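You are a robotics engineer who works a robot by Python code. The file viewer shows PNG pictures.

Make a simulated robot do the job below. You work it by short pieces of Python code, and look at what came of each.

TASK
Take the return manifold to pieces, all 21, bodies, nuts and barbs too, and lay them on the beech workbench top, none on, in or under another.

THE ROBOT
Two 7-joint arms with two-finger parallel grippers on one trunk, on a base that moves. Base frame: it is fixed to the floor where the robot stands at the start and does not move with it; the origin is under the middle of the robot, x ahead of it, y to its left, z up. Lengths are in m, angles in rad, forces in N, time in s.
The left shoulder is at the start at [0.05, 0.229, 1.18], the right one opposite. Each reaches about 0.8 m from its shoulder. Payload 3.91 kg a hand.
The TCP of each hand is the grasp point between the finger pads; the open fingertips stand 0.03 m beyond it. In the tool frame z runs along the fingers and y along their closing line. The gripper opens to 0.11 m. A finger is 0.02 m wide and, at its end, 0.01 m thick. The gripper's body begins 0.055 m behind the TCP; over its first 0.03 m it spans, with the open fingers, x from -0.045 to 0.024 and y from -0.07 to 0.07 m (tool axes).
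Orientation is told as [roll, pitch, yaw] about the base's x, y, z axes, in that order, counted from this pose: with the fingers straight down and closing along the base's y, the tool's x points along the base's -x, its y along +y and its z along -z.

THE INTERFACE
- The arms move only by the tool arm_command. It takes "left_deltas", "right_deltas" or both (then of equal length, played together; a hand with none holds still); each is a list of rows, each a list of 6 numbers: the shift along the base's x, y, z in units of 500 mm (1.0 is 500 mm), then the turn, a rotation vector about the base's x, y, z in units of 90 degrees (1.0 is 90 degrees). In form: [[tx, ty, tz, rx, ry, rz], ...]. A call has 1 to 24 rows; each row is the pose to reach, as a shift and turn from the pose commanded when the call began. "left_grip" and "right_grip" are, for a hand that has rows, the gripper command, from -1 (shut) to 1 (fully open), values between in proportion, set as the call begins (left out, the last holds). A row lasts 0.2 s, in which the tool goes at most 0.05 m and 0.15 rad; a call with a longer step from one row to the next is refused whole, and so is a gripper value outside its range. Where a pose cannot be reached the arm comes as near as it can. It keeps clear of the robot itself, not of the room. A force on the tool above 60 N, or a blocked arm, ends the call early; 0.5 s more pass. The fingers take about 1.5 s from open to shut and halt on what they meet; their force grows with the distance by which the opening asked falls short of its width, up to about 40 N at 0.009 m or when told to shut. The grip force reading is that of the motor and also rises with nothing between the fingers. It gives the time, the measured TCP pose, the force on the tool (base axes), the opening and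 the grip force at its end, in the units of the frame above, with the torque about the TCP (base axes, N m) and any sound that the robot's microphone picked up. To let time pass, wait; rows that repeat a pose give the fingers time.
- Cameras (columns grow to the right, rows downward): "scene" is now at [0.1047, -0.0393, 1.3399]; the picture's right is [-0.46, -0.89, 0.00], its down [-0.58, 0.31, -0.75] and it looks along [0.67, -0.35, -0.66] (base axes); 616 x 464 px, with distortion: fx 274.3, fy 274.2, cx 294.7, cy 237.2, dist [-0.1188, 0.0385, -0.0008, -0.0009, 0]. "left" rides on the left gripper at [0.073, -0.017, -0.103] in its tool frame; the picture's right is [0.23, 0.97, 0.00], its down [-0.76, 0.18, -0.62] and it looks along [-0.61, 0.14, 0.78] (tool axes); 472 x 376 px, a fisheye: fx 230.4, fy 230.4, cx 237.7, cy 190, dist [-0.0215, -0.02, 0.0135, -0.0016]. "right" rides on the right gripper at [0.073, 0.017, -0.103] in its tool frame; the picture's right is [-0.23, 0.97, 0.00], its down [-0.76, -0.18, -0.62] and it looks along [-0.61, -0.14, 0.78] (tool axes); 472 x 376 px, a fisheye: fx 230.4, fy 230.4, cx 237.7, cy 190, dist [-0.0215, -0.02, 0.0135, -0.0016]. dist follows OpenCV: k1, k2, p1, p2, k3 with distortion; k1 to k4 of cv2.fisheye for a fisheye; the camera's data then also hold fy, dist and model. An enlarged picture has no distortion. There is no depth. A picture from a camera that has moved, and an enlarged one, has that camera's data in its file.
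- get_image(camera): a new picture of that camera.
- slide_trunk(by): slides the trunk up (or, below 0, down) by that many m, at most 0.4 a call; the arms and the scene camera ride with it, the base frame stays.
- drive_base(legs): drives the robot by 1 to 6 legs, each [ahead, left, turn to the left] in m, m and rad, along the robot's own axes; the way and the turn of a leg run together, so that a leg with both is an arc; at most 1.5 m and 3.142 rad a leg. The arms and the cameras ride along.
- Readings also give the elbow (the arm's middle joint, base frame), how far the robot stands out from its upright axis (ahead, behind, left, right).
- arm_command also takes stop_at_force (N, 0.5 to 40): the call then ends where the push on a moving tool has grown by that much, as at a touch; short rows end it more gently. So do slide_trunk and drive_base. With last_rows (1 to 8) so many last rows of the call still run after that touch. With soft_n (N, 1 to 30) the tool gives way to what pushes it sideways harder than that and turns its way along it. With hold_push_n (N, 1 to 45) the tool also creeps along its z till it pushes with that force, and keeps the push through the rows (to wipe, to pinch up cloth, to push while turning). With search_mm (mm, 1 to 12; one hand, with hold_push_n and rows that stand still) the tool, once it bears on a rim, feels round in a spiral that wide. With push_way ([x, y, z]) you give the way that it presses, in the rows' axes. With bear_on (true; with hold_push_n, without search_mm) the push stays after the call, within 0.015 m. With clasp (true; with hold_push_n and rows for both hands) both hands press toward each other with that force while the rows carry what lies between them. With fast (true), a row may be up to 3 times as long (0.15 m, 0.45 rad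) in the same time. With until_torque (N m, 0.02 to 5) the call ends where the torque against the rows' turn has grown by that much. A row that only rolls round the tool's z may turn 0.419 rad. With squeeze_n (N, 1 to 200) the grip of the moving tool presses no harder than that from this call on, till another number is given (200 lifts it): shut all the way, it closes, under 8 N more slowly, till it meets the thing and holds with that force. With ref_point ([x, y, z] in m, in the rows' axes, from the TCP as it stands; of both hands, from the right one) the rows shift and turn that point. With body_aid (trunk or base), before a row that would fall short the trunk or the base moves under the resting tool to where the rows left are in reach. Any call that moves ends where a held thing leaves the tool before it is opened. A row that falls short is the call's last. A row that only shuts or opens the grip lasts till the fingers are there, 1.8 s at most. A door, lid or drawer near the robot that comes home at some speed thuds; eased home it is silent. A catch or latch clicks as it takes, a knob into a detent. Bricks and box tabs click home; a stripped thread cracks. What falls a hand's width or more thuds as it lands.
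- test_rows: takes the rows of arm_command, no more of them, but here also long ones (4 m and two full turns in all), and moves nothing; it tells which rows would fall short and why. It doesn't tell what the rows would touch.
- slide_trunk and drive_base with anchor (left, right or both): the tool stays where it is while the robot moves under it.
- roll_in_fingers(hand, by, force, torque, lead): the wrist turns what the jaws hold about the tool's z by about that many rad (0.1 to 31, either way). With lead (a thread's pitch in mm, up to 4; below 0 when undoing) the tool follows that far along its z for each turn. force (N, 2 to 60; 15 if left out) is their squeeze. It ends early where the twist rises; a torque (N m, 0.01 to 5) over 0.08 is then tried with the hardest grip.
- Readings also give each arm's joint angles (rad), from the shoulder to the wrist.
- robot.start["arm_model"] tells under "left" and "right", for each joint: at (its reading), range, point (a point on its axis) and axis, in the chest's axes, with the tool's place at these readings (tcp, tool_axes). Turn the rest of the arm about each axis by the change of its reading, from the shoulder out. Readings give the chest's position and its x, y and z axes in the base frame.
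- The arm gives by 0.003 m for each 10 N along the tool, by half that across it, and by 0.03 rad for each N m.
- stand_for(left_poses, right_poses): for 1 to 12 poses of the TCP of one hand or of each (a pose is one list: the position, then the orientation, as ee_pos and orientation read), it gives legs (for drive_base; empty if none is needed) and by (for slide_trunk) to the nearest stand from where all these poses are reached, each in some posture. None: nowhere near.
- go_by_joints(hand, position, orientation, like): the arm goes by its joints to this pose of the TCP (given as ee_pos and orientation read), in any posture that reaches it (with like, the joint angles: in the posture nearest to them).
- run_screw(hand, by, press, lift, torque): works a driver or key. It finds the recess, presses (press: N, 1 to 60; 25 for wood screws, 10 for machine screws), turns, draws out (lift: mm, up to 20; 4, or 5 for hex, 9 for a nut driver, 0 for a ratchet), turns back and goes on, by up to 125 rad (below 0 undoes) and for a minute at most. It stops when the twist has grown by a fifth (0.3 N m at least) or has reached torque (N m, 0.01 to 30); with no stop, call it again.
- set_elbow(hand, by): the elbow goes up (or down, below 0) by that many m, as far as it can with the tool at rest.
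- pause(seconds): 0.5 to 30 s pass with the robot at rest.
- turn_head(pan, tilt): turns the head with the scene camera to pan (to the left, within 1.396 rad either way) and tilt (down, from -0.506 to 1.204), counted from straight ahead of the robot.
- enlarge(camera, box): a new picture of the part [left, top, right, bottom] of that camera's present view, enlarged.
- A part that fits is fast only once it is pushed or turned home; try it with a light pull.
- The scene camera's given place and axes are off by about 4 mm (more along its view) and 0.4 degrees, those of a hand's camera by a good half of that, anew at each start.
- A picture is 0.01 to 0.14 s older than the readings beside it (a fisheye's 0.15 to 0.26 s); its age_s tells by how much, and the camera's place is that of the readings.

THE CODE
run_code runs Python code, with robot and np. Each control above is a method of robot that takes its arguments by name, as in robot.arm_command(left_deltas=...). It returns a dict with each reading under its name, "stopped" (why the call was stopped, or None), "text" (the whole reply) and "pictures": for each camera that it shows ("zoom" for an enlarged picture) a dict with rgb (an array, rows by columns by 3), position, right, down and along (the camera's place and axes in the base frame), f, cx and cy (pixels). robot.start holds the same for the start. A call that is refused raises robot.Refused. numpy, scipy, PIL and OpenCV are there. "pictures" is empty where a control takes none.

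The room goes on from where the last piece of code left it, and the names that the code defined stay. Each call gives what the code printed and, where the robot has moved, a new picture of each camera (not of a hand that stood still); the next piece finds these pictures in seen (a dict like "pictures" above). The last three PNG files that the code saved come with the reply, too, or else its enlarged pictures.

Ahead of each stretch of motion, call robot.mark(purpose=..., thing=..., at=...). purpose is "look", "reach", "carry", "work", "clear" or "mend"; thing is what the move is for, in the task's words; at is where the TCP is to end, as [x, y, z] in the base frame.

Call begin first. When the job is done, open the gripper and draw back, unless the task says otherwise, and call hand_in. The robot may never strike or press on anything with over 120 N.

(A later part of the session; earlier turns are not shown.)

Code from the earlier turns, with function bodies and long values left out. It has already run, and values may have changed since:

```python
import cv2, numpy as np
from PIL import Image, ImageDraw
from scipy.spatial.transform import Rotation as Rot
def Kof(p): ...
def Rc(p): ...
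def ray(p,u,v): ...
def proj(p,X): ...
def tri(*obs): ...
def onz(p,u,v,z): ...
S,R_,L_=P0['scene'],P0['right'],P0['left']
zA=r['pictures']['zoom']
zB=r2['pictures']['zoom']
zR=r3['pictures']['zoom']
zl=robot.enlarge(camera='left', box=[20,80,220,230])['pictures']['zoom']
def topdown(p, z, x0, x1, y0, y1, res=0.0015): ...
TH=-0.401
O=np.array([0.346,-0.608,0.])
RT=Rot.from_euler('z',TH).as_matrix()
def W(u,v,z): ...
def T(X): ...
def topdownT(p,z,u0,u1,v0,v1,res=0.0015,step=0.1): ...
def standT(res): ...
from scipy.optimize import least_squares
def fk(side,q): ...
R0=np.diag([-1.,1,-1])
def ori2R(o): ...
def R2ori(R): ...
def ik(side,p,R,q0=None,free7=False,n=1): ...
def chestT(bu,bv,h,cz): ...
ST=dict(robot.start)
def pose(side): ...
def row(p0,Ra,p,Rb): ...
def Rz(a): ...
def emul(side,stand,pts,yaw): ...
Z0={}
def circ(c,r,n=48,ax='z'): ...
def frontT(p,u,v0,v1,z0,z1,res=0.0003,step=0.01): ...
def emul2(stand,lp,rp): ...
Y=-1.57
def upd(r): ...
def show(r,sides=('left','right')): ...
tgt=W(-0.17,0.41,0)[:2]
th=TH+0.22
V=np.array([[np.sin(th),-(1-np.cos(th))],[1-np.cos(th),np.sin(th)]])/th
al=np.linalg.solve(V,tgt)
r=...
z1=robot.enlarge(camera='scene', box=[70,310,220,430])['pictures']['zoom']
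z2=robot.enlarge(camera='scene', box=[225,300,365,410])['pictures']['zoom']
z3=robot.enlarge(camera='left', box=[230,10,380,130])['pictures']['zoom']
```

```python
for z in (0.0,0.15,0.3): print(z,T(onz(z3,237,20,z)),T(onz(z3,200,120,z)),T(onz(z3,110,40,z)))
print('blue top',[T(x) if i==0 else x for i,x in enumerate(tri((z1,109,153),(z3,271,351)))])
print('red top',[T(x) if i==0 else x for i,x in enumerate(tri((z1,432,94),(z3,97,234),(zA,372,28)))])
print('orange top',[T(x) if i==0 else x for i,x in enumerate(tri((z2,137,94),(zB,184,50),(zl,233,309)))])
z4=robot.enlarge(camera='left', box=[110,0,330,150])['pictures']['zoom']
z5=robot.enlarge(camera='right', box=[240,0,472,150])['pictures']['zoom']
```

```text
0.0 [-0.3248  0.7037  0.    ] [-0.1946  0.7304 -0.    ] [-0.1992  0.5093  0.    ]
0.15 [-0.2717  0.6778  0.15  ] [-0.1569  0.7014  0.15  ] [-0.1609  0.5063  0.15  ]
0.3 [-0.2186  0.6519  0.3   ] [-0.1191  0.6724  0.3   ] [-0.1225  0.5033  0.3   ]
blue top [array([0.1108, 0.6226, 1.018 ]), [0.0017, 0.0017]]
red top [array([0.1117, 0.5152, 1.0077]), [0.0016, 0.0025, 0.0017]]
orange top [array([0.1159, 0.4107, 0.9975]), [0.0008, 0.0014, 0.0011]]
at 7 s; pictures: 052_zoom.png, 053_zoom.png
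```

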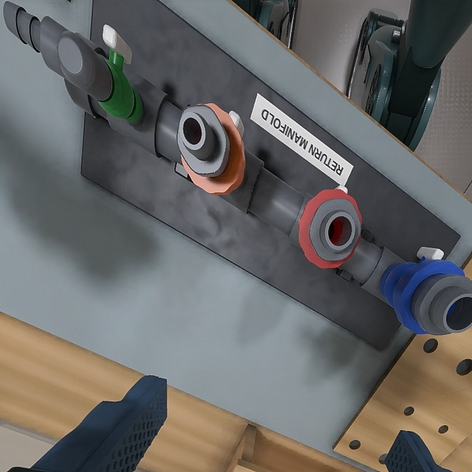

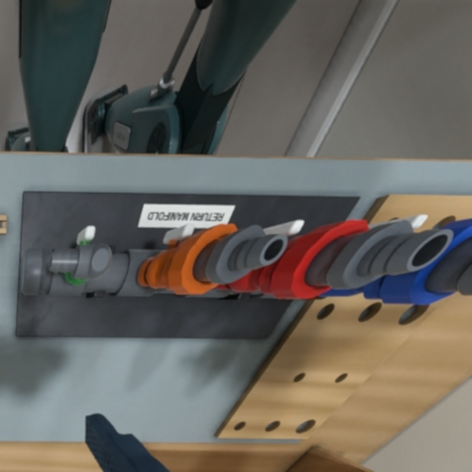

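```python
robot.mark(purpose='reach',thing='return manifold',at=list(W(0.25,0.31,1.04)))
r=upd(robot.drive_base(legs=[[0,0,0.19]])); show(r); print(r['robot x, y, heading'],T(list(r['robot x, y, heading'][:2])+[0]))
r=upd(robot.slide_trunk(by=-0.08)); show(r); print(r['chest position'],r['chest axes'])
r=upd(robot.turn_head(pan=-0.25,tilt=0.85)); print(r['head pan, tilt'])
```

```text
stopped: stopped in leg 1: the robot was blocked (the scanner: something stands in the base's way); the commanded pose is now the measured one clock 9.3
  left T [0.1901 0.5313 1.1719] ori [-0.001 -0.001  0.271] w 0.1102 gf 0.0 F [-0.3, 0.1, 0.8] Tq [0.0, 0.01, 0.04] q [1.941, 0.248, -1.456, 1.538, -1.211, 1.778, -1.791] elbowT [0.0348 0.7801 1.2904]
  right T [0.228  0.2351 1.1205] ori [0.    0.    0.271] w 0.1102 gf 0.1 F [-1.0, -0.4, 0.1] Tq [0.0, 0.0, -0.01] q [1.504, 1.121, -1.03, 2.042, -1.365, 2.011, -2.182] elbowT [ 0.1189 -0.0137  1.181 ]
   ['stops so far: 2', "stopped in leg 1: the robot was blocked (the scanner: something stands in the base's way); the commanded pose is now the measured one"]
[0.3128, -0.1451, -0.128] [-0.2113  0.4132  0.    ]
stopped: None clock 10.8
  left T [0.1913 0.5318 1.0923] ori [-0.001 -0.001  0.271] w 0.1102 gf 0.1 F [-0.6, -1.0, -0.4] Tq [-0.03, 0.01, -0.03] q [1.943, 0.248, -1.456, 1.536, -1.21, 1.778, -1.792] elbowT [0.0353 0.7805 1.2138]
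  right T [0.2269 0.2341 1.0422] ori [0.    0.    0.271] w 0.1102 gf 0.1 F [0.2, 0.6, 0.7] Tq [0.02, -0.02, 0.01] q [1.504, 1.121, -1.028, 2.042, -1.365, 2.011, -2.182] elbowT [ 0.119  -0.0147  1.0996]
   ['stops so far: 2']
[0.315, -0.1443, 1.1018] [[0.9916, -0.1291, 0.0001], [0.1291, 0.9916, 0.0], [-0.0001, 0.0001, 1.0]]
[-0.25, 0.85]
at 12 s; pictures: scene, right, left
```

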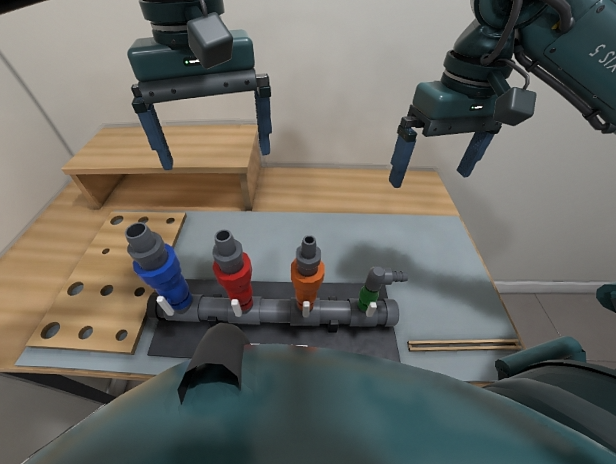

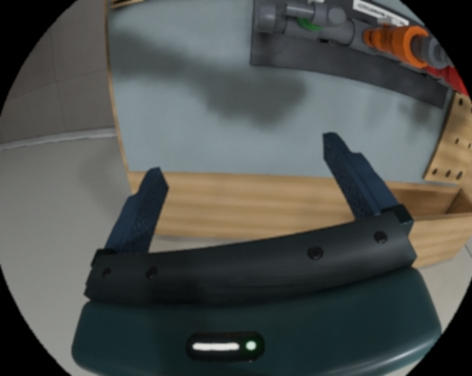

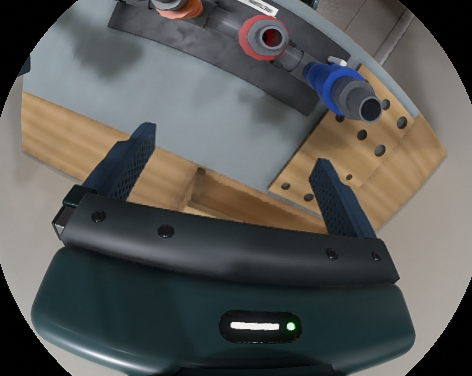

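```python
P2=dict(seen)
y1=robot.enlarge(camera='scene', box=[115,215,265,330])['pictures']['zoom']
y2=robot.enlarge(camera='scene', box=[275,225,415,330])['pictures']['zoom']
y3=robot.enlarge(camera='left', box=[235,0,395,135])['pictures']['zoom']
```

```text
at 12 s; pictures: 058_zoom.png, 059_zoom.png, 060_zoom.png
```

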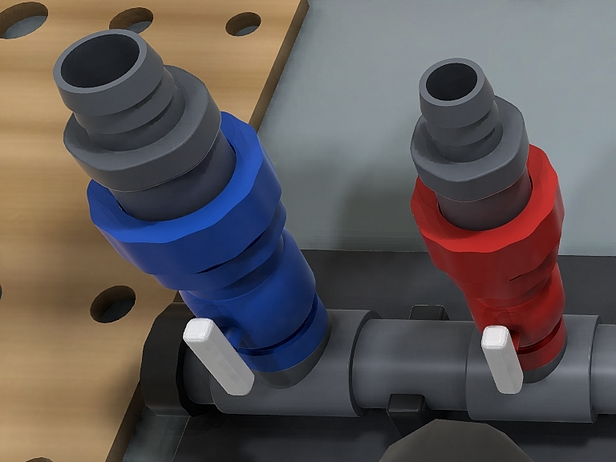

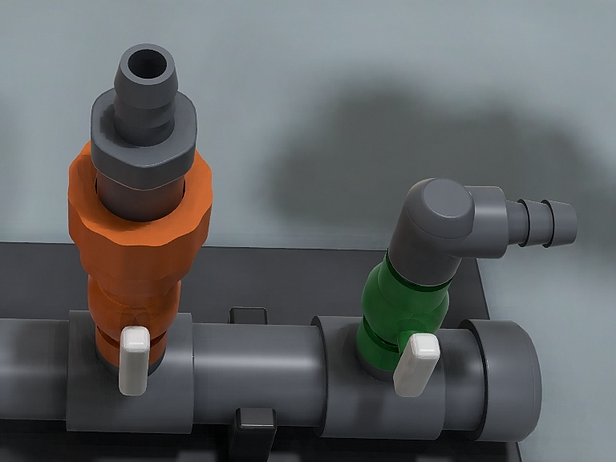

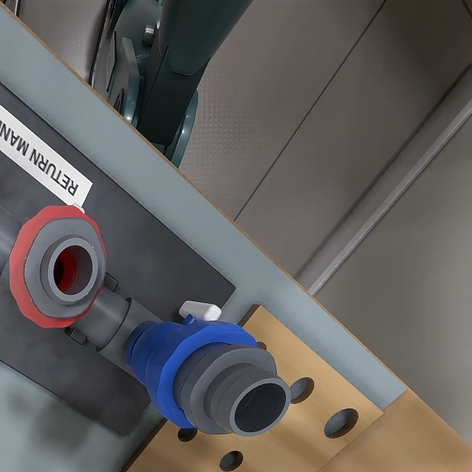

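```python
y4=robot.enlarge(camera='right', box=[330,0,472,110])['pictures']['zoom']
Image.fromarray(y4['rgb']).save('a.png')
Image.fromarray(topdownT(P2['scene'],0.772,-0.05,0.7,-0.05,1.25,res=0.0012,step=0.05)).save('td.png')
```

```text
at 12 s; pictures: a.png, td.png
```

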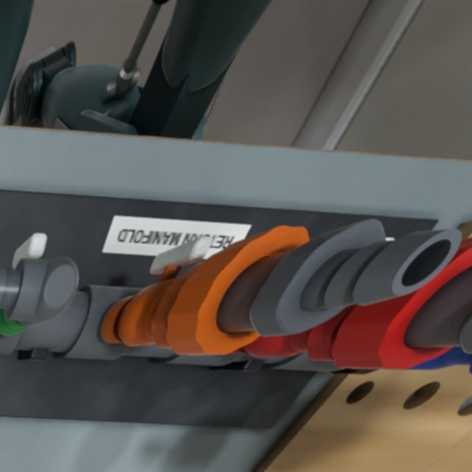

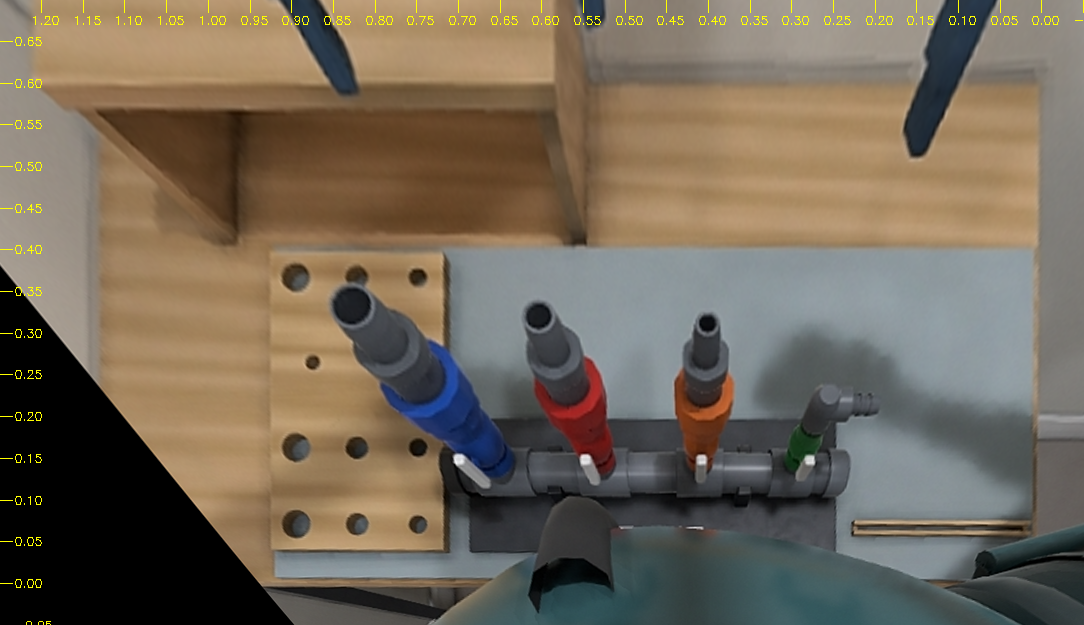

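```python
OBS={
'blue':[('scene',z1,109,153),('left',z3,271,351),('scene',y1,100,62),('left',y3,261,407)],
'red':[('scene',zA,372,28),('scene',z1,432,94),('left',z3,97,234),('left',z4,341,231),('right',z5,430,248),('scene',y1,452,82),('left',y3,73,270)],
'orange':[('scene',zB,184,50),('left',zl,233,309),('scene',z2,137,94),('left',z4,193,131),('right',z5,274,248),('scene',y2,147,64),('right',y4,425,263)],
'elbow':[('scene',z2,394,126),('left',z4,70,56),('right',z5,100,260),('scene',y2,447,198),('right',y4,59,286),('right',zR,115,311)],
'pFR':[('scene',S,347,274),('right',zR,55,79),('left',zl,224,131),('scene',z2,555,428),('right',z5,22,192)],
'pBR':[('left',z4,81,175),('right',z5,16,337),('right',zR,41,238)],
'pBL':[('left',z4,385,349),('left',z3,158,404),('left',y3,123,437),('right',y4,270,428),('right',z5,274,340)],
'pFL':[('left',z4,460,236),('left',z3,267,242),('left',y3,235,286),('right',z5,361,197),('right',y4,439,220),('scene',S,186.5,282)],
'h33':[('scene',z1,220,12),('scene',y1,243,24),('right',y4,360,392),('right',z5,239,427)],
'h23':[('scene',z1,124,326),('scene',y1,112,304),('left',z3,225,397),('left',z4,409,411)],
}
def corr(p,d):
    q=dict(p); R=Rc(p); R2=R@Rot.from_rotvec(d[3:]).as_matrix()
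    q['position']=np.array(p['position'])+R@d[:3]; q['right'],q['down'],q['along']=R2.T; return q
CAMS=['scene','left','right']
def BA(OBS,verbose=True):
    names=list(OBS); X0=np.array([tri(*[(p,u,v) for c,p,u,v in OBS[n]])[0] for n in names])
    sig={'scene':np.array([.003,.003,.005,.005,.005,.005]),'left':np.array([.0017,.0017,.003,.003,.003,.003])}; sig['right']=sig['left']
    def f(x,det=False):
        D={c:x[6*i:6*i+6] for i,c in enumerate(CAMS)}; X=x[18:].reshape(-1,3); e=[]; dd={}
        for n,Xn in zip(names,X):
            for c,p,u,v in OBS[n]:
                dist=np.linalg.norm(Xn-p['position'])
                ee=(proj(corr(p,D[c]),Xn)[0]-[u,v])/p['f']*dist
                e+=list(ee/(0.0005+0.001*dist)); dd.setdefault(n,[]).append(round(float(np.linalg.norm(ee))*1000,1))
        for c in CAMS: e+=list(D[c]/sig[c])
        return dd if det else np.array(e)
    s=least_squares(f,np.r_[np.zeros(18),X0.ravel()],loss='soft_l1')
    D={c:s.x[6*i:6*i+6] for i,c in enumerate(CAMS)}; X={n:T(x) for n,x in zip(names,s.x[18:].reshape(-1,3))}
    if verbose:
        dd=f(s.x,True)
        for c in CAMS: print(c,D[c])
        for n in names: print(n,X[n],dd[n])
    return D,X
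DC,XP=BA(OBS)
```

```text
scene [ 0.0011 -0.0001 -0.0045  0.0027 -0.0013 -0.0039]
left [-0.0024  0.0011 -0.0026  0.0015 -0.0003 -0.0029]
right [-0.004  -0.0013 -0.0043  0.0024  0.0005 -0.0039]
blue [0.1097 0.6229 1.0166] [0.1, 0.9, 0.2, 0.7]
red [0.1106 0.5146 1.0097] [0.3, 0.4, 0.4, 0.4, 0.2, 0.0, 0.5]
orange [0.1113 0.4111 1.0047] [1.1, 1.1, 0.3, 0.1, 0.3, 0.2, 0.4]
elbow [0.1117 0.3116 0.9407] [0.2, 0.2, 1.8, 0.4, 1.0, 1.3]
pFR [0.034  0.2467 0.7773] [0.5, 0.1, 0.9, 0.7, 1.1]
pBR [0.1915 0.2477 0.7797] [0.6, 3.1, 1.0]
pBL [0.189  0.6828 0.7799] [3.7, 0.6, 1.7, 1.6, 22.4]
pFL [0.0327 0.6795 0.7828] [0.5, 1.3, 2.5, 3.8, 1.3, 0.8]
h33 [0.2309 0.6544 0.9146] [15.8, 2.7, 208.5, 211.9]
h23 [0.1513 0.7369 0.7897] [1.1, 0.8, 2.0, 119.5]
at 12 s; pictures: none, as the robot has not moved
```

```python
OBS.pop('h33'); OBS['h23']=OBS['h23'][:3]; OBS['pBL']=OBS['pBL'][:4]
DC,XP=BA(OBS)
def C(p,cam='scene'): return corr(p,DC[cam])
AX={n:XP[n][:2].copy() for n in ('blue','red','orange')}; AX['green']=XP['elbow'][:2].copy()
Image.fromarray(frontT(C(Z0['br']),0.1105,0.46,0.71,0.77,1.04)).save('f1.png')
Image.fromarray(frontT(C(Z0['og']),0.1115,0.23,0.47,0.77,1.04)).save('f2.png')
Image.fromarray(frontT(C(y1),0.1105,0.46,0.71,0.77,1.04)).save('f3.png')
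```

```text
scene [-0.0004  0.0001 -0.003   0.0002 -0.0038 -0.0035]
left [-0.001   0.0019  0.0006  0.0016  0.0002 -0.0014]
right [-0.0021 -0.0021 -0.0011  0.0021  0.0007 -0.0025]
blue [0.1114 0.6267 1.0134] [0.3, 0.8, 0.1, 0.8]
red [0.1122 0.5176 1.0064] [0.4, 0.5, 0.4, 0.4, 0.2, 0.0, 0.6]
orange [0.1127 0.4136 1.0016] [0.5, 0.9, 0.2, 0.1, 0.5, 0.3, 0.4]
elbow [0.1131 0.3139 0.9374] [0.4, 0.2, 1.9, 0.1, 1.1, 1.2]
pFR [0.0352 0.2491 0.7735] [0.8, 0.0, 0.8, 1.1, 0.8]
pBR [0.1929 0.25   0.776 ] [0.7, 3.2, 1.1]
pBL [0.1906 0.6866 0.7754] [3.4, 1.1, 1.9, 0.4]
pFL [0.034  0.6836 0.7788] [0.3, 1.0, 3.0, 3.5, 1.2, 0.5]
h23 [0.1518 0.7413 0.7863] [0.8, 0.7, 0.1]
at 12 s; pictures: f1.png, f2.png, f3.png
```

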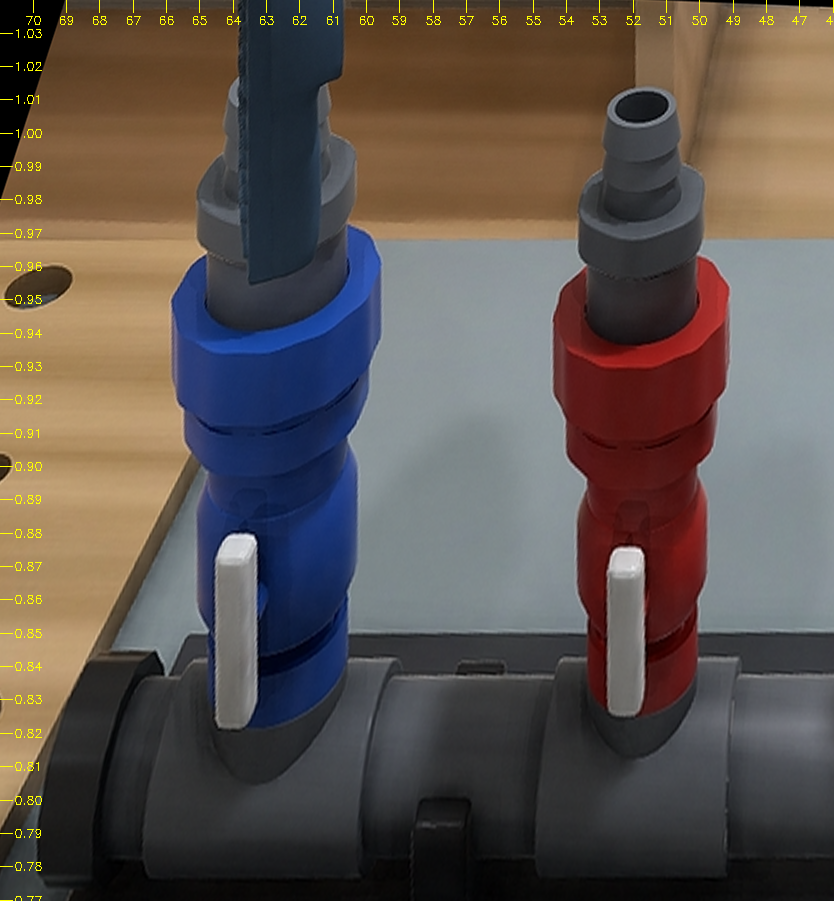

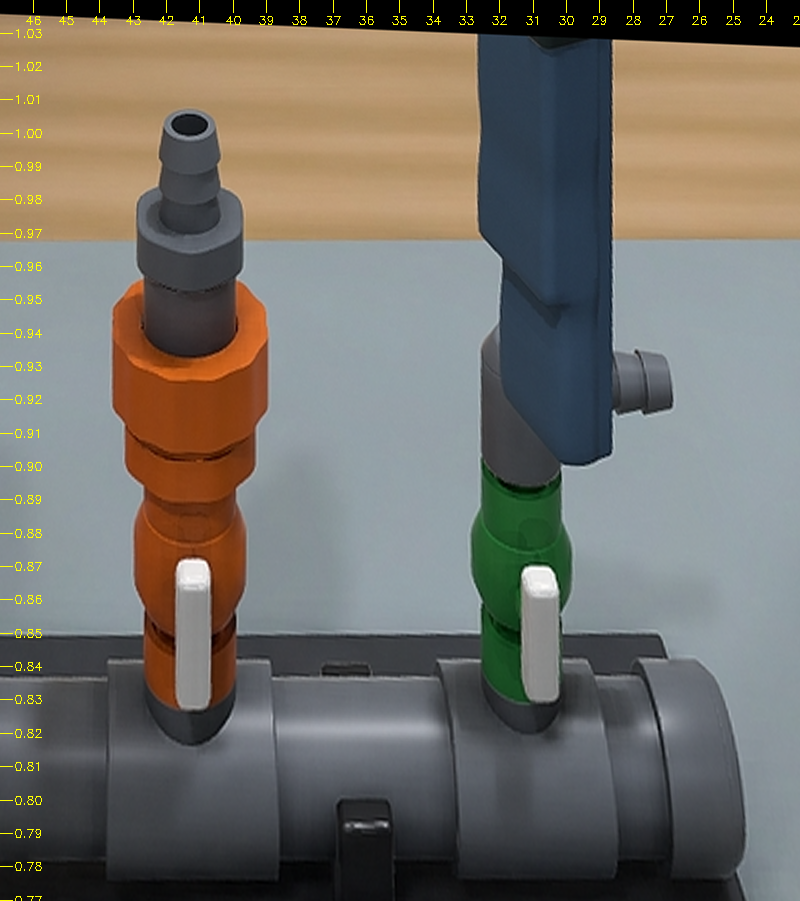

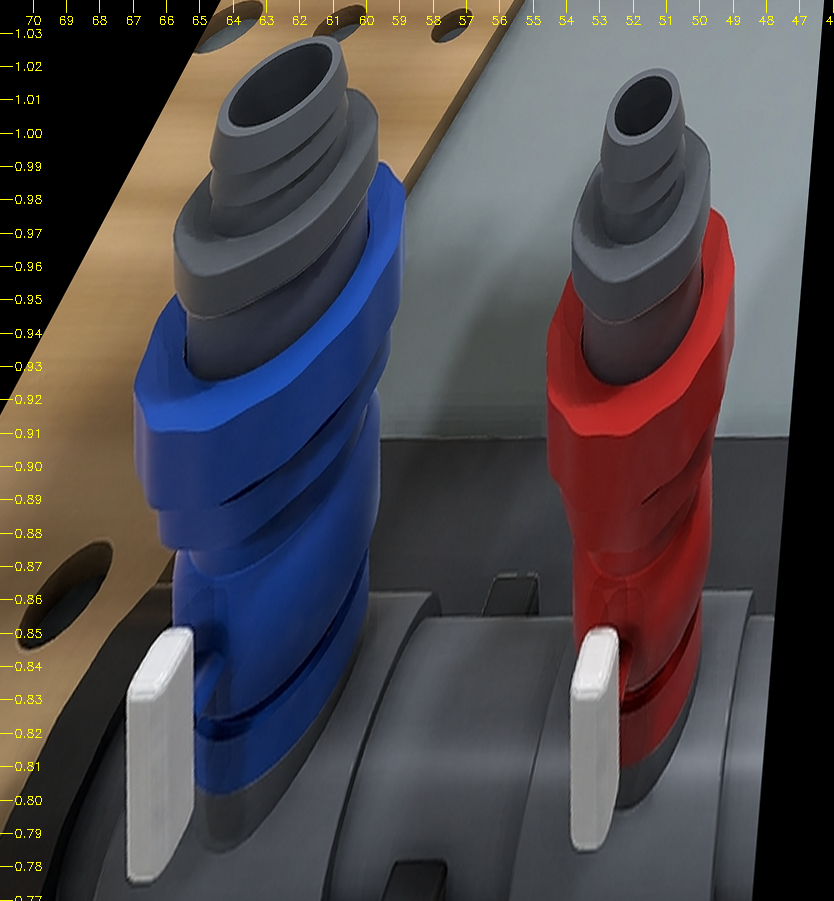

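```python
from scipy.spatial.transform import Slerp
def RotT(yaw,tilt=0.0,tdir=0.0):
    # tool orientation (base frame): yaw in bench frame; fingers leaning by tilt toward bench direction tdir
    ax=np.array([np.sin(tdir),-np.cos(tdir),0.])
    return RT@Rot.from_rotvec(ax*tilt).as_matrix()@Rz(yaw)@R0
def poseT(side):
    p,R=pose(side); return T(p),R
def yawT(side):
    R=RT.T@pose(side)[1]; return float(np.arctan2(-R[0,1],R[1,1]))
def G(w): return float(np.clip(w/0.055-1,-1,1))
def smooth(pts,rad):
    pts=[np.array(p,float) for p in pts]; out=[pts[0]]
    for i in range(1,len(pts)-1):
        a,b,c=pts[i-1],pts[i],pts[i+1]; la=np.linalg.norm(b-a); lc=np.linalg.norm(c-b)
        if la<1e-6 or lc<1e-6: continue
        ra=min(rad,la*(0.5 if i>1 else 0.6)); rc=min(rad,lc*(0.5 if i<len(pts)-2 else 0.6))
        s=b+(a-b)/la*ra; e=b+(c-b)/lc*rc
        for t in np.linspace(0,1,12): out.append((1-t)**2*s+2*t*(1-t)*b+t*t*e)
    out.append(pts[-1]); return np.array(out)
def plan(side,ptsT,R1=None,rad=0.06,vmax=0.045,rs=(0.,1.),n=None,yaw=None,ease=True):
    p0,Ra=pose(side); cur=smooth([p0]+[W(*p) for p in ptsT],rad)
    s=np.r_[0,np.cumsum(np.linalg.norm(np.diff(cur,axis=0),axis=1))]; L=s[-1]
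    if R1 is None: R1=Ra if yaw is None else RotT(yaw)
    rv=Rot.from_matrix(R1@Ra.T).as_rotvec(); ang=np.linalg.norm(rv)
    def mk(n):
        w=np.ones(n)
        if ease and n>=4: w[0]=0.55; w[-1]=0.4; w[-2]=0.8
        t=np.cumsum(w)/w.sum()
        P=np.stack([np.interp(t*L,s,cur[:,k]) for k in range(3)],1)
        f=np.clip((t-rs[0])/(rs[1]-rs[0]),0,1)
        return P,f
    m=max(1,int(L/vmax)) if n is None else n
    while True:
        P,f=mk(m)
        if np.linalg.norm(np.diff(np.vstack([p0,P]),axis=0),axis=1).max()<=vmax+1e-9 and np.diff(np.r_[0,f]).max()*ang<=0.145: break
        m+=1
    return [list((P[i]-p0)/0.5)+list(rv*f[i]/(np.pi/2)) for i in range(m)]
def tofl(rows): return [[float(x) for x in r] for r in rows]
def rebase(rows,k):
    b=np.array(rows[k-1]); Rb=Rot.from_rotvec(b[3:]*np.pi/2)
    return [list(np.array(r[:3])-b[:3])+list((Rot.from_rotvec(np.array(r[3:])*np.pi/2)*Rb.inv()).as_rotvec()/(np.pi/2)) for r in rows[k:]]
def run(side,rows,w=None,test=True,quiet=False,**kw):
    if test:
        sub=rows if len(rows)<=24 else [rows[i] for i in np.linspace(0,len(rows)-1,24).round().astype(int)]
        t=robot.test_rows(**{side+'_deltas':tofl(sub)})['text']
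        if 'every row' not in t: raise RuntimeError(t)
    first=True
    while rows:
        k=len(rows) if len(rows)<=24 else min(24,(len(rows)+1)//2)
        a={side+'_deltas':tofl(rows[:k])}
        if w is not None and first: a[side+'_grip']=G(w)
        r=upd(robot.arm_command(**a,**kw)); first=False
        if r['stopped']: break
        rows=rebase(rows,k)
    if not quiet or r['stopped']: show(r,(side,))
    return r
def mv(side,ptsT,yaw=None,w=None,R1=None,rad=0.06,vmax=0.045,rs=(0.,1.),n=None,**kw):
    return run(side,plan(side,ptsT,R1=R1,yaw=yaw,rad=rad,vmax=vmax,rs=rs,n=n),w=w,**kw)
def mark(p,thing,at): robot.mark(purpose=p,thing=thing,at=[float(x) for x in W(*at)])
HP=np.pi/2
u,v=AX['blue']
mark('reach','blue branch barb',(u,v,1.006))
r=mv('left',[(u,v,1.065)],yaw=HP,w=0.066)
def overlay(p,circs,name,scale=1):
    im=p['rgb'].copy()
    if scale!=1: im=cv2.resize(im,None,fx=scale,fy=scale,interpolation=cv2.INTER_CUBIC)
    for c in circs:
        pts=(proj(p,circ(c[0],c[1],ax=c[2] if len(c)>2 else 'z'))+0.5)*scale-0.5
        for q in pts[::2]: cv2.circle(im,(int(round(q[0])),int(round(q[1]))),1,(255,255,0),-1)
    Image.fromarray(im).save(name)
def zoomat(cam,XT,half):
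    p=robot.get_image(camera=cam)['pictures'][cam]
    q=proj(C(p,cam),W(*XT))[0]; H,Wd=p['rgb'].shape[:2]
    x0=int(np.clip(q[0]-half,0,Wd-2*half)); y0=int(np.clip(q[1]-half,0,H-2*half))
    return robot.enlarge(camera=cam,box=[x0,y0,x0+2*half,y0+2*half])['pictures']['zoom']
h1=zoomat('left',(u,v,0.99),70)
overlay(C(h1,'left'),[((u,v,1.0134),0.0125),((u,v,0.986),0.023),((u,v,0.955),0.031)],'o.png',2)
```

```text
stopped: None clock 14.6
  left T [0.1114 0.6259 1.0648] ori [-0.001  0.006  1.578] w 0.0665 gf 0.0 F [-0.4, 0.3, 0.4] Tq [0.01, 0.01, -0.03] q [2.037, 0.663, -1.583, 1.984, -1.122, 1.669, -0.494] elbowT [-0.0521  0.8796  1.2171]
   ["left joints allow a turn about the tool's z of: [2.618, -4.014]", 'stops so far: 2']
at 15 s; pictures: scene, left, o.png
```

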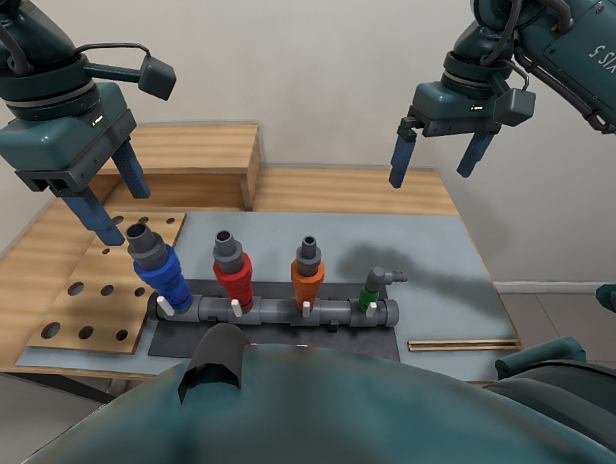

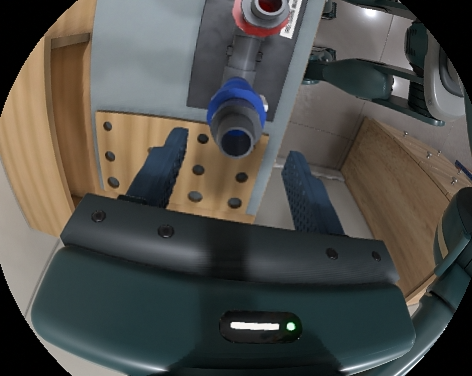

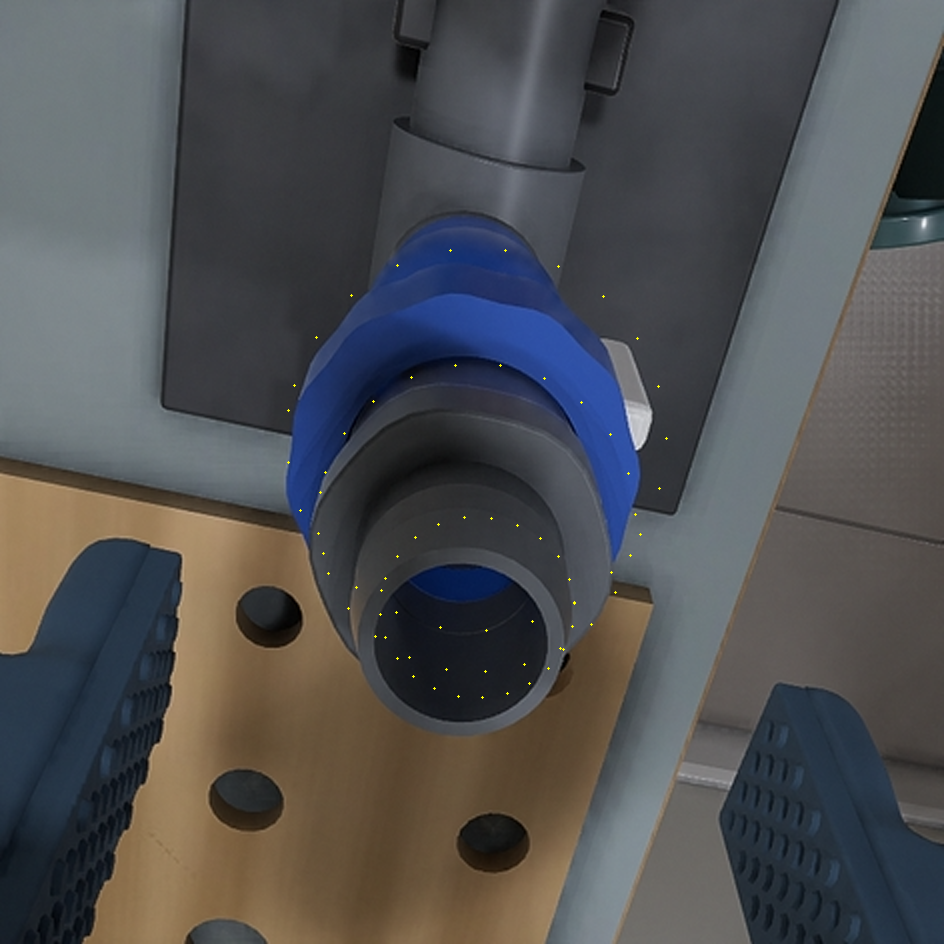

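```python
P3=dict(seen)
h2=robot.enlarge(camera='left',box=[190,0,330,110])['pictures']['zoom']
s1=robot.enlarge(camera='scene',box=[50,130,200,270])['pictures']['zoom']
h3=robot.enlarge(camera='left',box=[140,90,340,250])['pictures']['zoom']
pL,RL=pose('left'); wl=ST['left_gripper_width']
for sx in (-1,1):
  for sy in (-1,1):
    X=pL+RL@np.array([0.01*sx,sy*wl/2,0.03]); print(sx,sy,proj(h3,X),proj(h1,X)*2,proj(s1,X))
```

```text
-1 -1 [[122.5495 216.1774]] [[172.2007 715.2727]] [[336.2727 235.5341]]
-1 1 [[316.6565 254.6565]] [[711.5946 822.2003]] [[252.6613 363.6781]]
1 -1 [[128.4361 159.0653]] [[188.5587 556.5668]] [[386.5924 235.8335]]
1 1 [[338.0366 204.2841]] [[771.0069 682.2228]] [[310.6749 364.1568]]
at 15 s; pictures: 067_zoom.png, 068_zoom.png, 069_zoom.png
```

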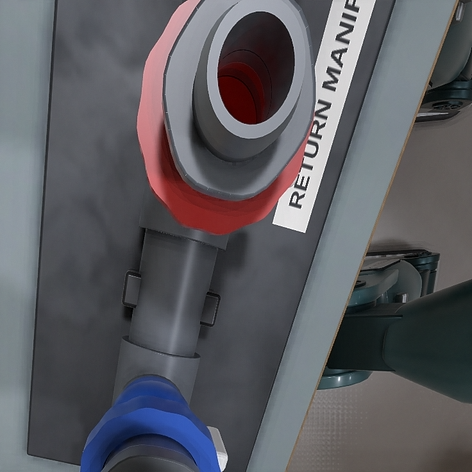

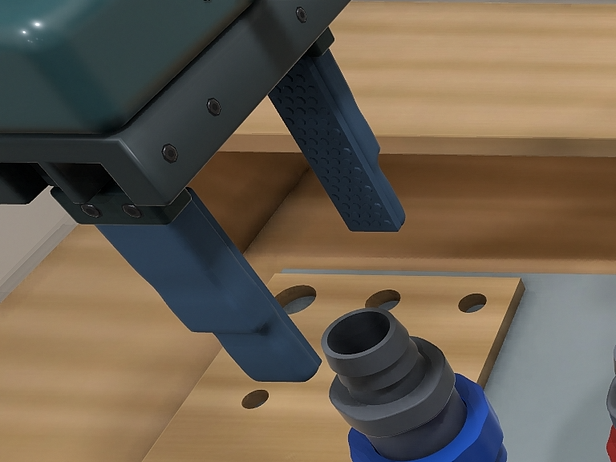

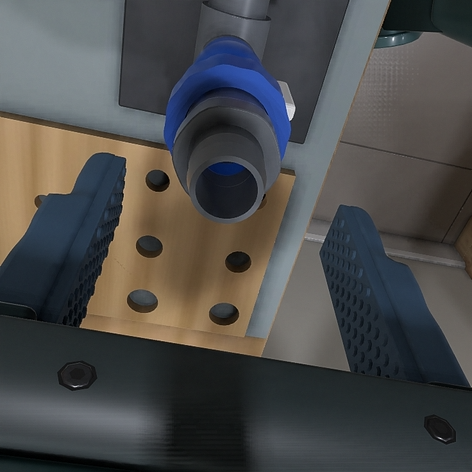

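```python
def tip(side,sx,sy):
    p,R=pose(side); return p+R@np.array([0.01*sx,sy*ST[side+'_gripper_width']/2,0.03])
FIX=[('left',h3,126,157,tip('left',1,-1)),('left',h3,339.5,205,tip('left',1,1)),('left',h3,320,254,tip('left',-1,1)),
     ('scene',s1,349,231,tip('left',-1,-1)),('scene',s1,399,232,tip('left',1,-1))]
OBS['blue']+=[('left',h1,230.3,321),('scene',s1,356,333)]
OBS['red']+=[('left',h2,258,67)]
OBS['pBL']+=[('left',h1,81.5,203),('left',h2,28,456)]
OBS['pFL']+=[('left',h1,339,257)]
OBS['h23']+=[('left',h1,134,307.5)]
OBS['h33']=[('scene',z1,220,12),('scene',y1,243,24),('scene',s1,472,303),('left',P3['left'],107.5,126)]
GRP={id(p):0 for p in (S,zA,zB,zR,zl)}; GRP.update({id(p):1 for p in (z1,z2,z3,z4,z5)})
def BA(OBS,FIX,verbose=True):
    names=list(OBS); X0=np.array([tri(*[(p,u,v) for c,p,u,v in OBS[n]])[0] for n in names])
    sig={'scene':np.array([.003,.003,.005,.005,.005,.005]),'left':np.array([.0017,.0017,.003,.003,.003,.003])}; sig['right']=sig['left']
    def f(x,det=False):
        D={c:x[6*i:6*i+6] for i,c in enumerate(CAMS)}; B=x[18:26].reshape(2,4); X=x[26:].reshape(-1,3); e=[]; dd={}
        for n,Xn in zip(names,X):
            for c,p,u,v in OBS[n]:
                Xm=Xn
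                if id(p) in GRP:
                    b=B[GRP[id(p)]]; Xm=Rz(b[3])@(Xn-p['position'])+p['position']+b[:3]
                dist=np.linalg.norm(Xn-p['position'])
                ee=(proj(corr(p,D[c]),Xm)[0]-[u,v])/p['f']*dist
                e+=list(ee/(0.0003+0.0012*dist)); dd.setdefault(n,[]).append(round(float(np.linalg.norm(ee))*1000,1))
        for c,p,u,v,Xn in FIX:
            dist=np.linalg.norm(Xn-p['position']); ee=(proj(corr(p,D[c]),Xn)[0]-[u,v])/p['f']*dist
            e+=list(ee/(0.0003+0.0012*dist)); dd.setdefault('fix',[]).append(round(float(np.linalg.norm(ee))*1000,1))
        for c in CAMS: e+=list(D[c]/sig[c])
        e+=list((B/np.array([0.004,0.004,0.0005,0.006])).ravel())
        return dd if det else np.array(e)
    s=least_squares(f,np.r_[np.zeros(26),X0.ravel()],loss='soft_l1')
    D={c:s.x[6*i:6*i+6] for i,c in enumerate(CAMS)}; X={n:T(x) for n,x in zip(names,s.x[26:].reshape(-1,3))}
    if verbose:
        dd=f(s.x,True)
        for c in CAMS: print(c,D[c])
        print(s.x[18:26].reshape(2,4),dd['fix'])
        for n in names: print(n,X[n],dd[n])
    return D,X
DC,XP=BA(OBS,FIX)
```

```text
scene [-0.0014  0.001  -0.0042 -0.0045 -0.0044 -0.0021]
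left [ 0.001   0.0007 -0.0003  0.0037 -0.0002  0.0044]
right [-0.0002 -0.0056 -0.0026  0.0053 -0.0001  0.0017]
[[-0.0037 -0.0013 -0.0002  0.0032]
 [ 0.0002  0.0001  0.0005 -0.0002]] [0.8, 1.7, 2.2, 1.2, 1.1]
blue [0.109  0.6289 1.0126] [0.3, 0.2, 0.9, 0.9, 1.7, 0.3]
red [0.109  0.5195 1.006 ] [0.7, 0.6, 0.8, 0.1, 0.9, 0.9, 0.4, 6.1]
orange [0.1092 0.4152 1.0014] [0.6, 0.5, 0.3, 0.4, 0.2, 0.4, 0.5]
elbow [0.109  0.3159 0.9375] [0.8, 0.2, 1.7, 0.5, 0.5, 1.0]
pFR [0.0306 0.2523 0.7746] [1.6, 0.5, 0.4, 0.9, 1.3]
pBR [0.1875 0.2524 0.7767] [0.7, 3.2, 1.1]
pBL [0.1875 0.6907 0.7735] [3.1, 2.0, 3.7, 0.2, 0.2, 1.8]
pFL [0.031  0.6853 0.7799] [0.4, 1.3, 2.3, 3.3, 1.1, 0.5, 1.2]
h23 [0.1485 0.7438 0.7851] [0.4, 0.4, 0.7, 1.0]
h33 [0.3432 0.7419 0.789 ] [0.3, 1.2, 1.2, 4.9]
at 15 s; pictures: none, as the robot has not moved
```

```python
print(T(onz(h1,230.3,321,1.0126)),T(onz(C(h1,'left'),230.3,321,1.0126)))
AX={n:XP[n][:2].copy() for n in ('blue','red','orange')}; AX['green']=XP['elbow'][:2].copy()
u,v=0.1095,0.6292
r=mv('left',[(u,v,1.0065)],yaw=HP,vmax=0.03)
h4=zoomat('left',(u,v,0.99),100)
overlay(C(h4,'left'),[((u,v,1.0126),0.0125),((u,v,0.986),0.0225),((u,v,0.955),0.030)],'o.png',2)
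s2=zoomat('scene',(u,v,0.98),55)
overlay(C(s2),[((u,v,1.0126),0.0125),((u,v,0.986),0.0225),((u,v,0.955),0.030)],'o2.png',1.5)
```

```text
[0.1116 0.6297 1.0126] [0.1106 0.6294 1.0126]
stopped: None clock 15.4
  left T [0.1073 0.6305 1.0055] ori [ 0.001 -0.005  1.567] w 0.0665 gf 0.1 F [0.3, 0.2, 0.5] Tq [0.01, -0.02, -0.01] q [1.951, 0.689, -1.665, 2.077, -1.246, 1.564, -0.471] elbowT [-0.0435  0.888   1.1936]
   ["left joints allow a turn about the tool's z of: [2.618, -4.014]", 'stops so far: 2']
at 15 s; pictures: scene, left, o.png, o2.png
```

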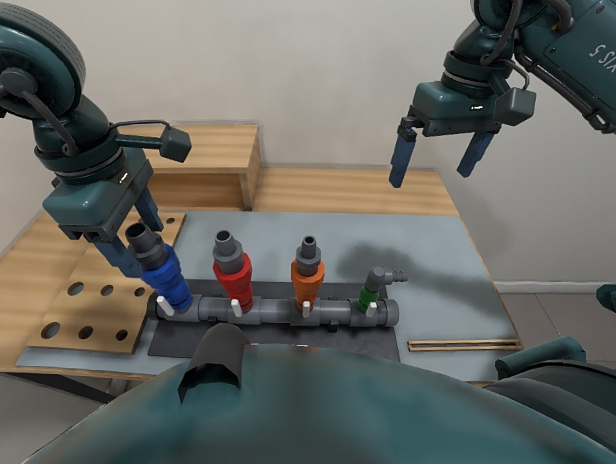

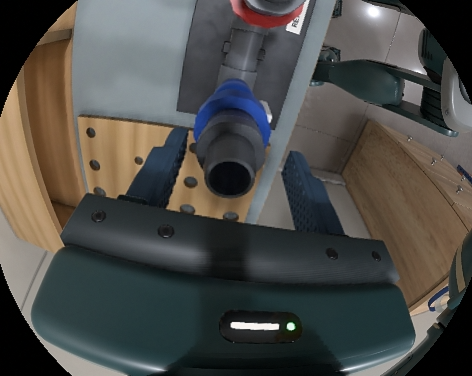

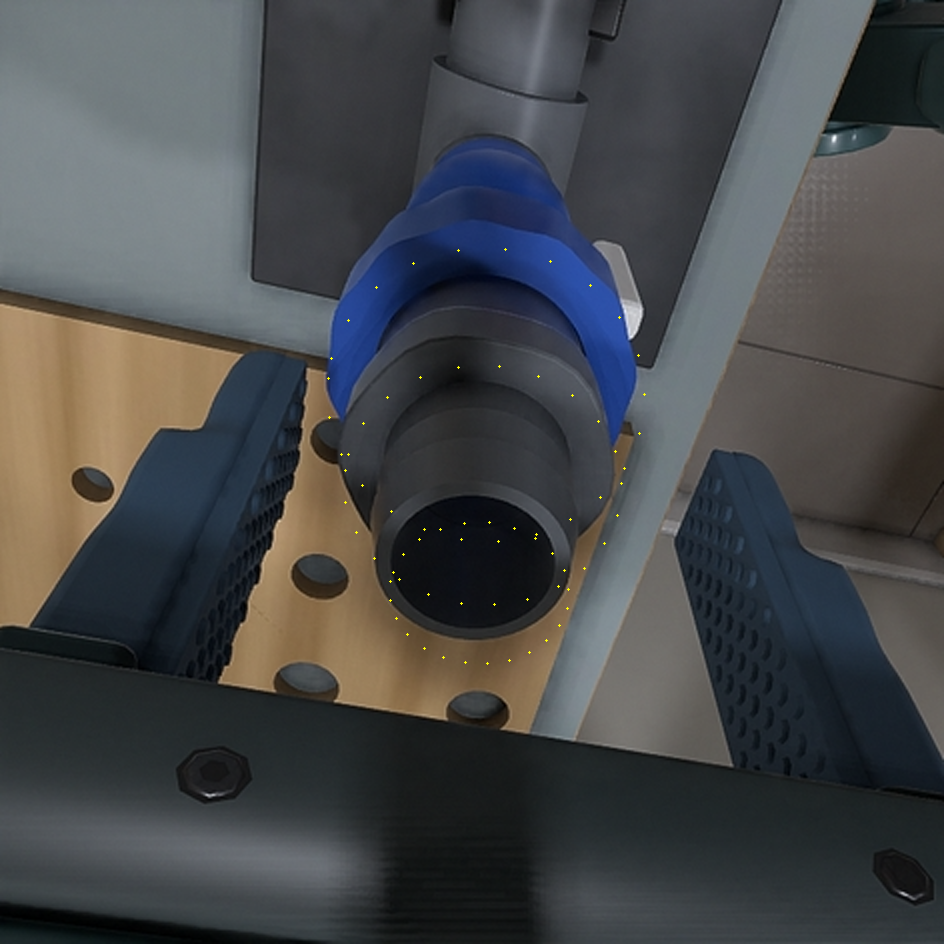

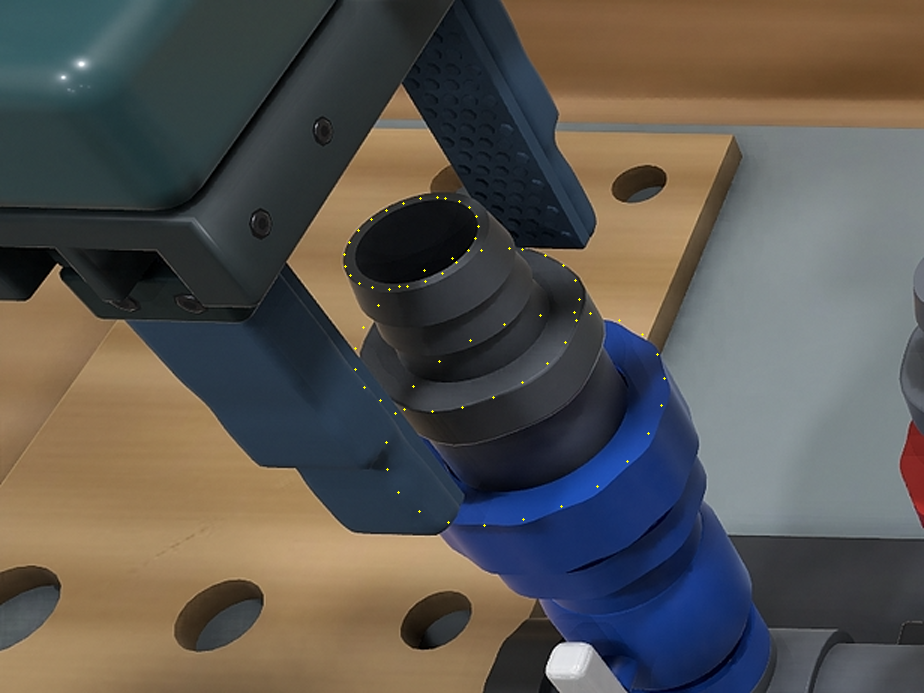

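```python
from scipy.ndimage import map_coordinates, gaussian_filter
def rimfit(p,c0,r0,sign=1,search=8,it=3,arc=None,ch=None):
    # circle in plane z=c0[2] (bench frame); sign +1: brighter outside. returns centre, radius, rms(px)
    g=p['rgb'].astype(float); g=g.mean(2) if ch is None else g@np.array(ch); g=gaussian_filter(g,0.8)
    c=np.array(c0,float); r=r0
    for k in range(it):
        a=np.linspace(0,2*np.pi,72,endpoint=False) if arc is None else np.linspace(arc[0],arc[1],48)
        def P(rr): return proj(p,(np.stack([c[0]+rr*np.cos(a),c[1]+rr*np.sin(a),c[2]+0*a],1))@RT.T+O)
        q=P(r); n=P(r*1.02)-q; n/=np.linalg.norm(n,axis=1)[:,None]
        s=np.arange(-search,search+.01,0.25); pts=q[:,None]+n[:,None]*s[None,:,None]
        pr=map_coordinates(g,[pts[...,1],pts[...,0]],order=1,mode='nearest'); d=np.gradient(pr,axis=1)
        d=np.abs(d) if sign==0 else d*sign
        e=q+n*s[d.argmax(1)][:,None]
        X=np.array([T(onz(p,x,y,c[2]))[:2] for x,y in e])
        sol=least_squares(lambda t:np.linalg.norm(X-t[:2],axis=1)-t[2],[c[0],c[1],r],loss='cauchy',f_scale=0.0002)
        c[:2]=sol.x[:2]; r=sol.x[2]; search=max(3,search*0.6)
    return c,round(r,5),round(float(np.median(np.abs(sol.fun)))*1000,3)
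for z in (1.008,1.0126,1.017):
    c1=T(onz(h1,230.3,321,z)); c4=T(onz(h4,237,281,z))
    print(z,rimfit(h1,c1,0.0105),rimfit(h4,c4,0.0105))
print(h1['position'],h1['along'],h4['position'],h4['along'],seen['left']['position'],h4['age_s'])
```

```text
1.008 (array([0.1111, 0.6325, 1.008 ]), np.float64(0.01173), 0.01) (array([0.1119, 0.6273, 1.008 ]), np.float64(0.01161), 0.021)
1.0126 (array([0.1116, 0.6302, 1.0126]), np.float64(0.01139), 0.011) (array([0.1125, 0.624 , 1.0126]), np.float64(0.01109), 0.02)
1.017 (array([0.1121, 0.628 , 1.017 ]), np.float64(0.01107), 0.009) (array([0.113 , 0.6208, 1.017 ]), np.float64(0.01059), 0.032)
[ 0.6806 -0.1482  1.168 ] [ 0.1022  0.6111 -0.7849] [ 0.6764 -0.1465  1.1095] [ 0.1107  0.6175 -0.7788] [ 0.6764 -0.1465  1.1095] 0.216
at 15 s; pictures: none, as the robot has not moved
```

```python
for n,a,b,z in (('pBL',(81.5,203),(126.5,140),0.778),('pFL',(339,257),(326,184),0.778),('holeA',(123,399.5),(160,287.5),0.787),('holeB',(246,421),(246,301),0.787),('rackcorner',(326,300),(316.5,217),0.787)):
    print(n,T(onz(h1,*a,z)),T(onz(h4,*b,z)))
print(rimfit(h1,T(onz(h1,123,399.5,0.787)),0.009,sign=0,search=5),rimfit(h4,T(onz(h4,160,287.5,0.787)),0.009,sign=0,search=5))
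for i in range(3):
    g=robot.get_image(camera='left'); print(g['text'][:200]); print(g['pictures']['left']['position'],g['pictures']['left']['along'])
print(r['text'])
for s in ('left',):
    p,R,_=fk(s,ST[s+'_joint angles']); ch=np.array(ST['chest axes']).T
    print(T(ch@p+ST['chest position']),R2ori(ch@R)-[0,0,TH])
```

```text
pBL [0.1882 0.6909 0.778 ] [0.19   0.6842 0.778 ]
pFL [0.0309 0.6864 0.778 ] [0.0349 0.6836 0.778 ]
holeA [0.1463 0.8159 0.787 ] [0.1516 0.8085 0.787 ]
holeB [0.0581 0.8135 0.787 ] [0.0721 0.806  0.787 ]
rackcorner [0.0319 0.7115 0.787 ] [0.0356 0.7085 0.787 ]
(array([0.1465, 0.8163, 0.787 ]), np.float64(0.013), 0.023) (array([0.1519, 0.8092, 0.787 ]), np.float64(0.01287), 0.041)
taken
[ 0.6764 -0.1465  1.1095] [ 0.1107  0.6175 -0.7788]
taken
[ 0.6764 -0.1465  1.1095] [ 0.1107  0.6175 -0.7788]
taken
[ 0.6764 -0.1465  1.1095] [ 0.1107  0.6175 -0.7788]
clock: 15.4
left_ee_pos: [0.6909, -0.0694, 1.0055]
left_orientation: [0.001, -0.005, 1.166]
left_contact_force: [0.3, 0.2, 0.5]
left_ft_torque: [0.01, -0.02, -0.01]
left_gripper_width: 0.0665
left_grip_force: 0.1
left_joint angles: [1.951, 0.689, -1.665, 2.077, -1.246, 1.564, -0.471]
left_elbow: [0.6526, 0.2265, 1.1936]
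right_ee_pos: [0.6467, -0.4802, 1.0424]
right_orientation: [0.0, 0.0, -0.13]
right_contact_force: [-0.3, -0.1, 0.8]
right_ft_torque: [-0.02, 0.01, 0.01]
right_gripper_width: 0.1102
right_grip_force: 0.0
right_joint angles: [1.503, 1.122, -1.03, 2.042, -1.367, 2.009, -2.183]
right_elbow: [0.4521, -0.6687, 1.0992]
left joints allow a turn about the tool's z of: [2.618, -4.014]
trunk travel left (down, up): [-0.32, 0.183]
robot x, y, heading: [0.3128, -0.1451, -0.128]
stands out: [0.423, 0.295, 0.471, 0.571]
chest position: [0.315, -0.1444, 1.1009]
chest axes: [[0.9916, -0.1291, 0.0], [0.1291, 0.9916, 0.0001], [-0.0001, -0.0001, 1.0]]
head pan, tilt: [-0.248, 0.85]
stops so far: 2
[0.1076 0.6286 1.0061] [-0.0015 -0.0042  1.5698]
at 15 s; pictures: none, as the robot has not moved
```

```python
r=upd(robot.pause(seconds=0.5)); show(r,('left',))
h5=zoomat('left',(u,v,0.99),100)
for z in (1.008,1.0126,1.017):
    print(z,rimfit(h5,(0.109,0.629,z),0.0112,search=14))
overlay(C(h5,'left'),[((u,v,1.0126),0.0135),((u,v,0.986),0.0225),((u,v,0.955),0.030)],'o.png',2)
```

```text
stopped: None clock 15.9
  left T [0.1071 0.6306 1.0056] ori [ 0.001 -0.005  1.567] w 0.0665 gf 0.0 F [0.1, -1.1, 0.0] Tq [0.04, 0.0, -0.01] q [1.951, 0.689, -1.665, 2.077, -1.244, 1.566, -0.473] elbowT [-0.0435  0.888   1.1936]
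   ['stops so far: 2']
1.008 (array([0.1112, 0.6313, 1.008 ]), np.float64(0.01321), 0.249)
1.0126 (array([0.1118, 0.6278, 1.0126]), np.float64(0.01261), 0.232)
1.017 (array([0.1123, 0.6245, 1.017 ]), np.float64(0.01204), 0.237)
at 16 s; pictures: scene, o.png
```

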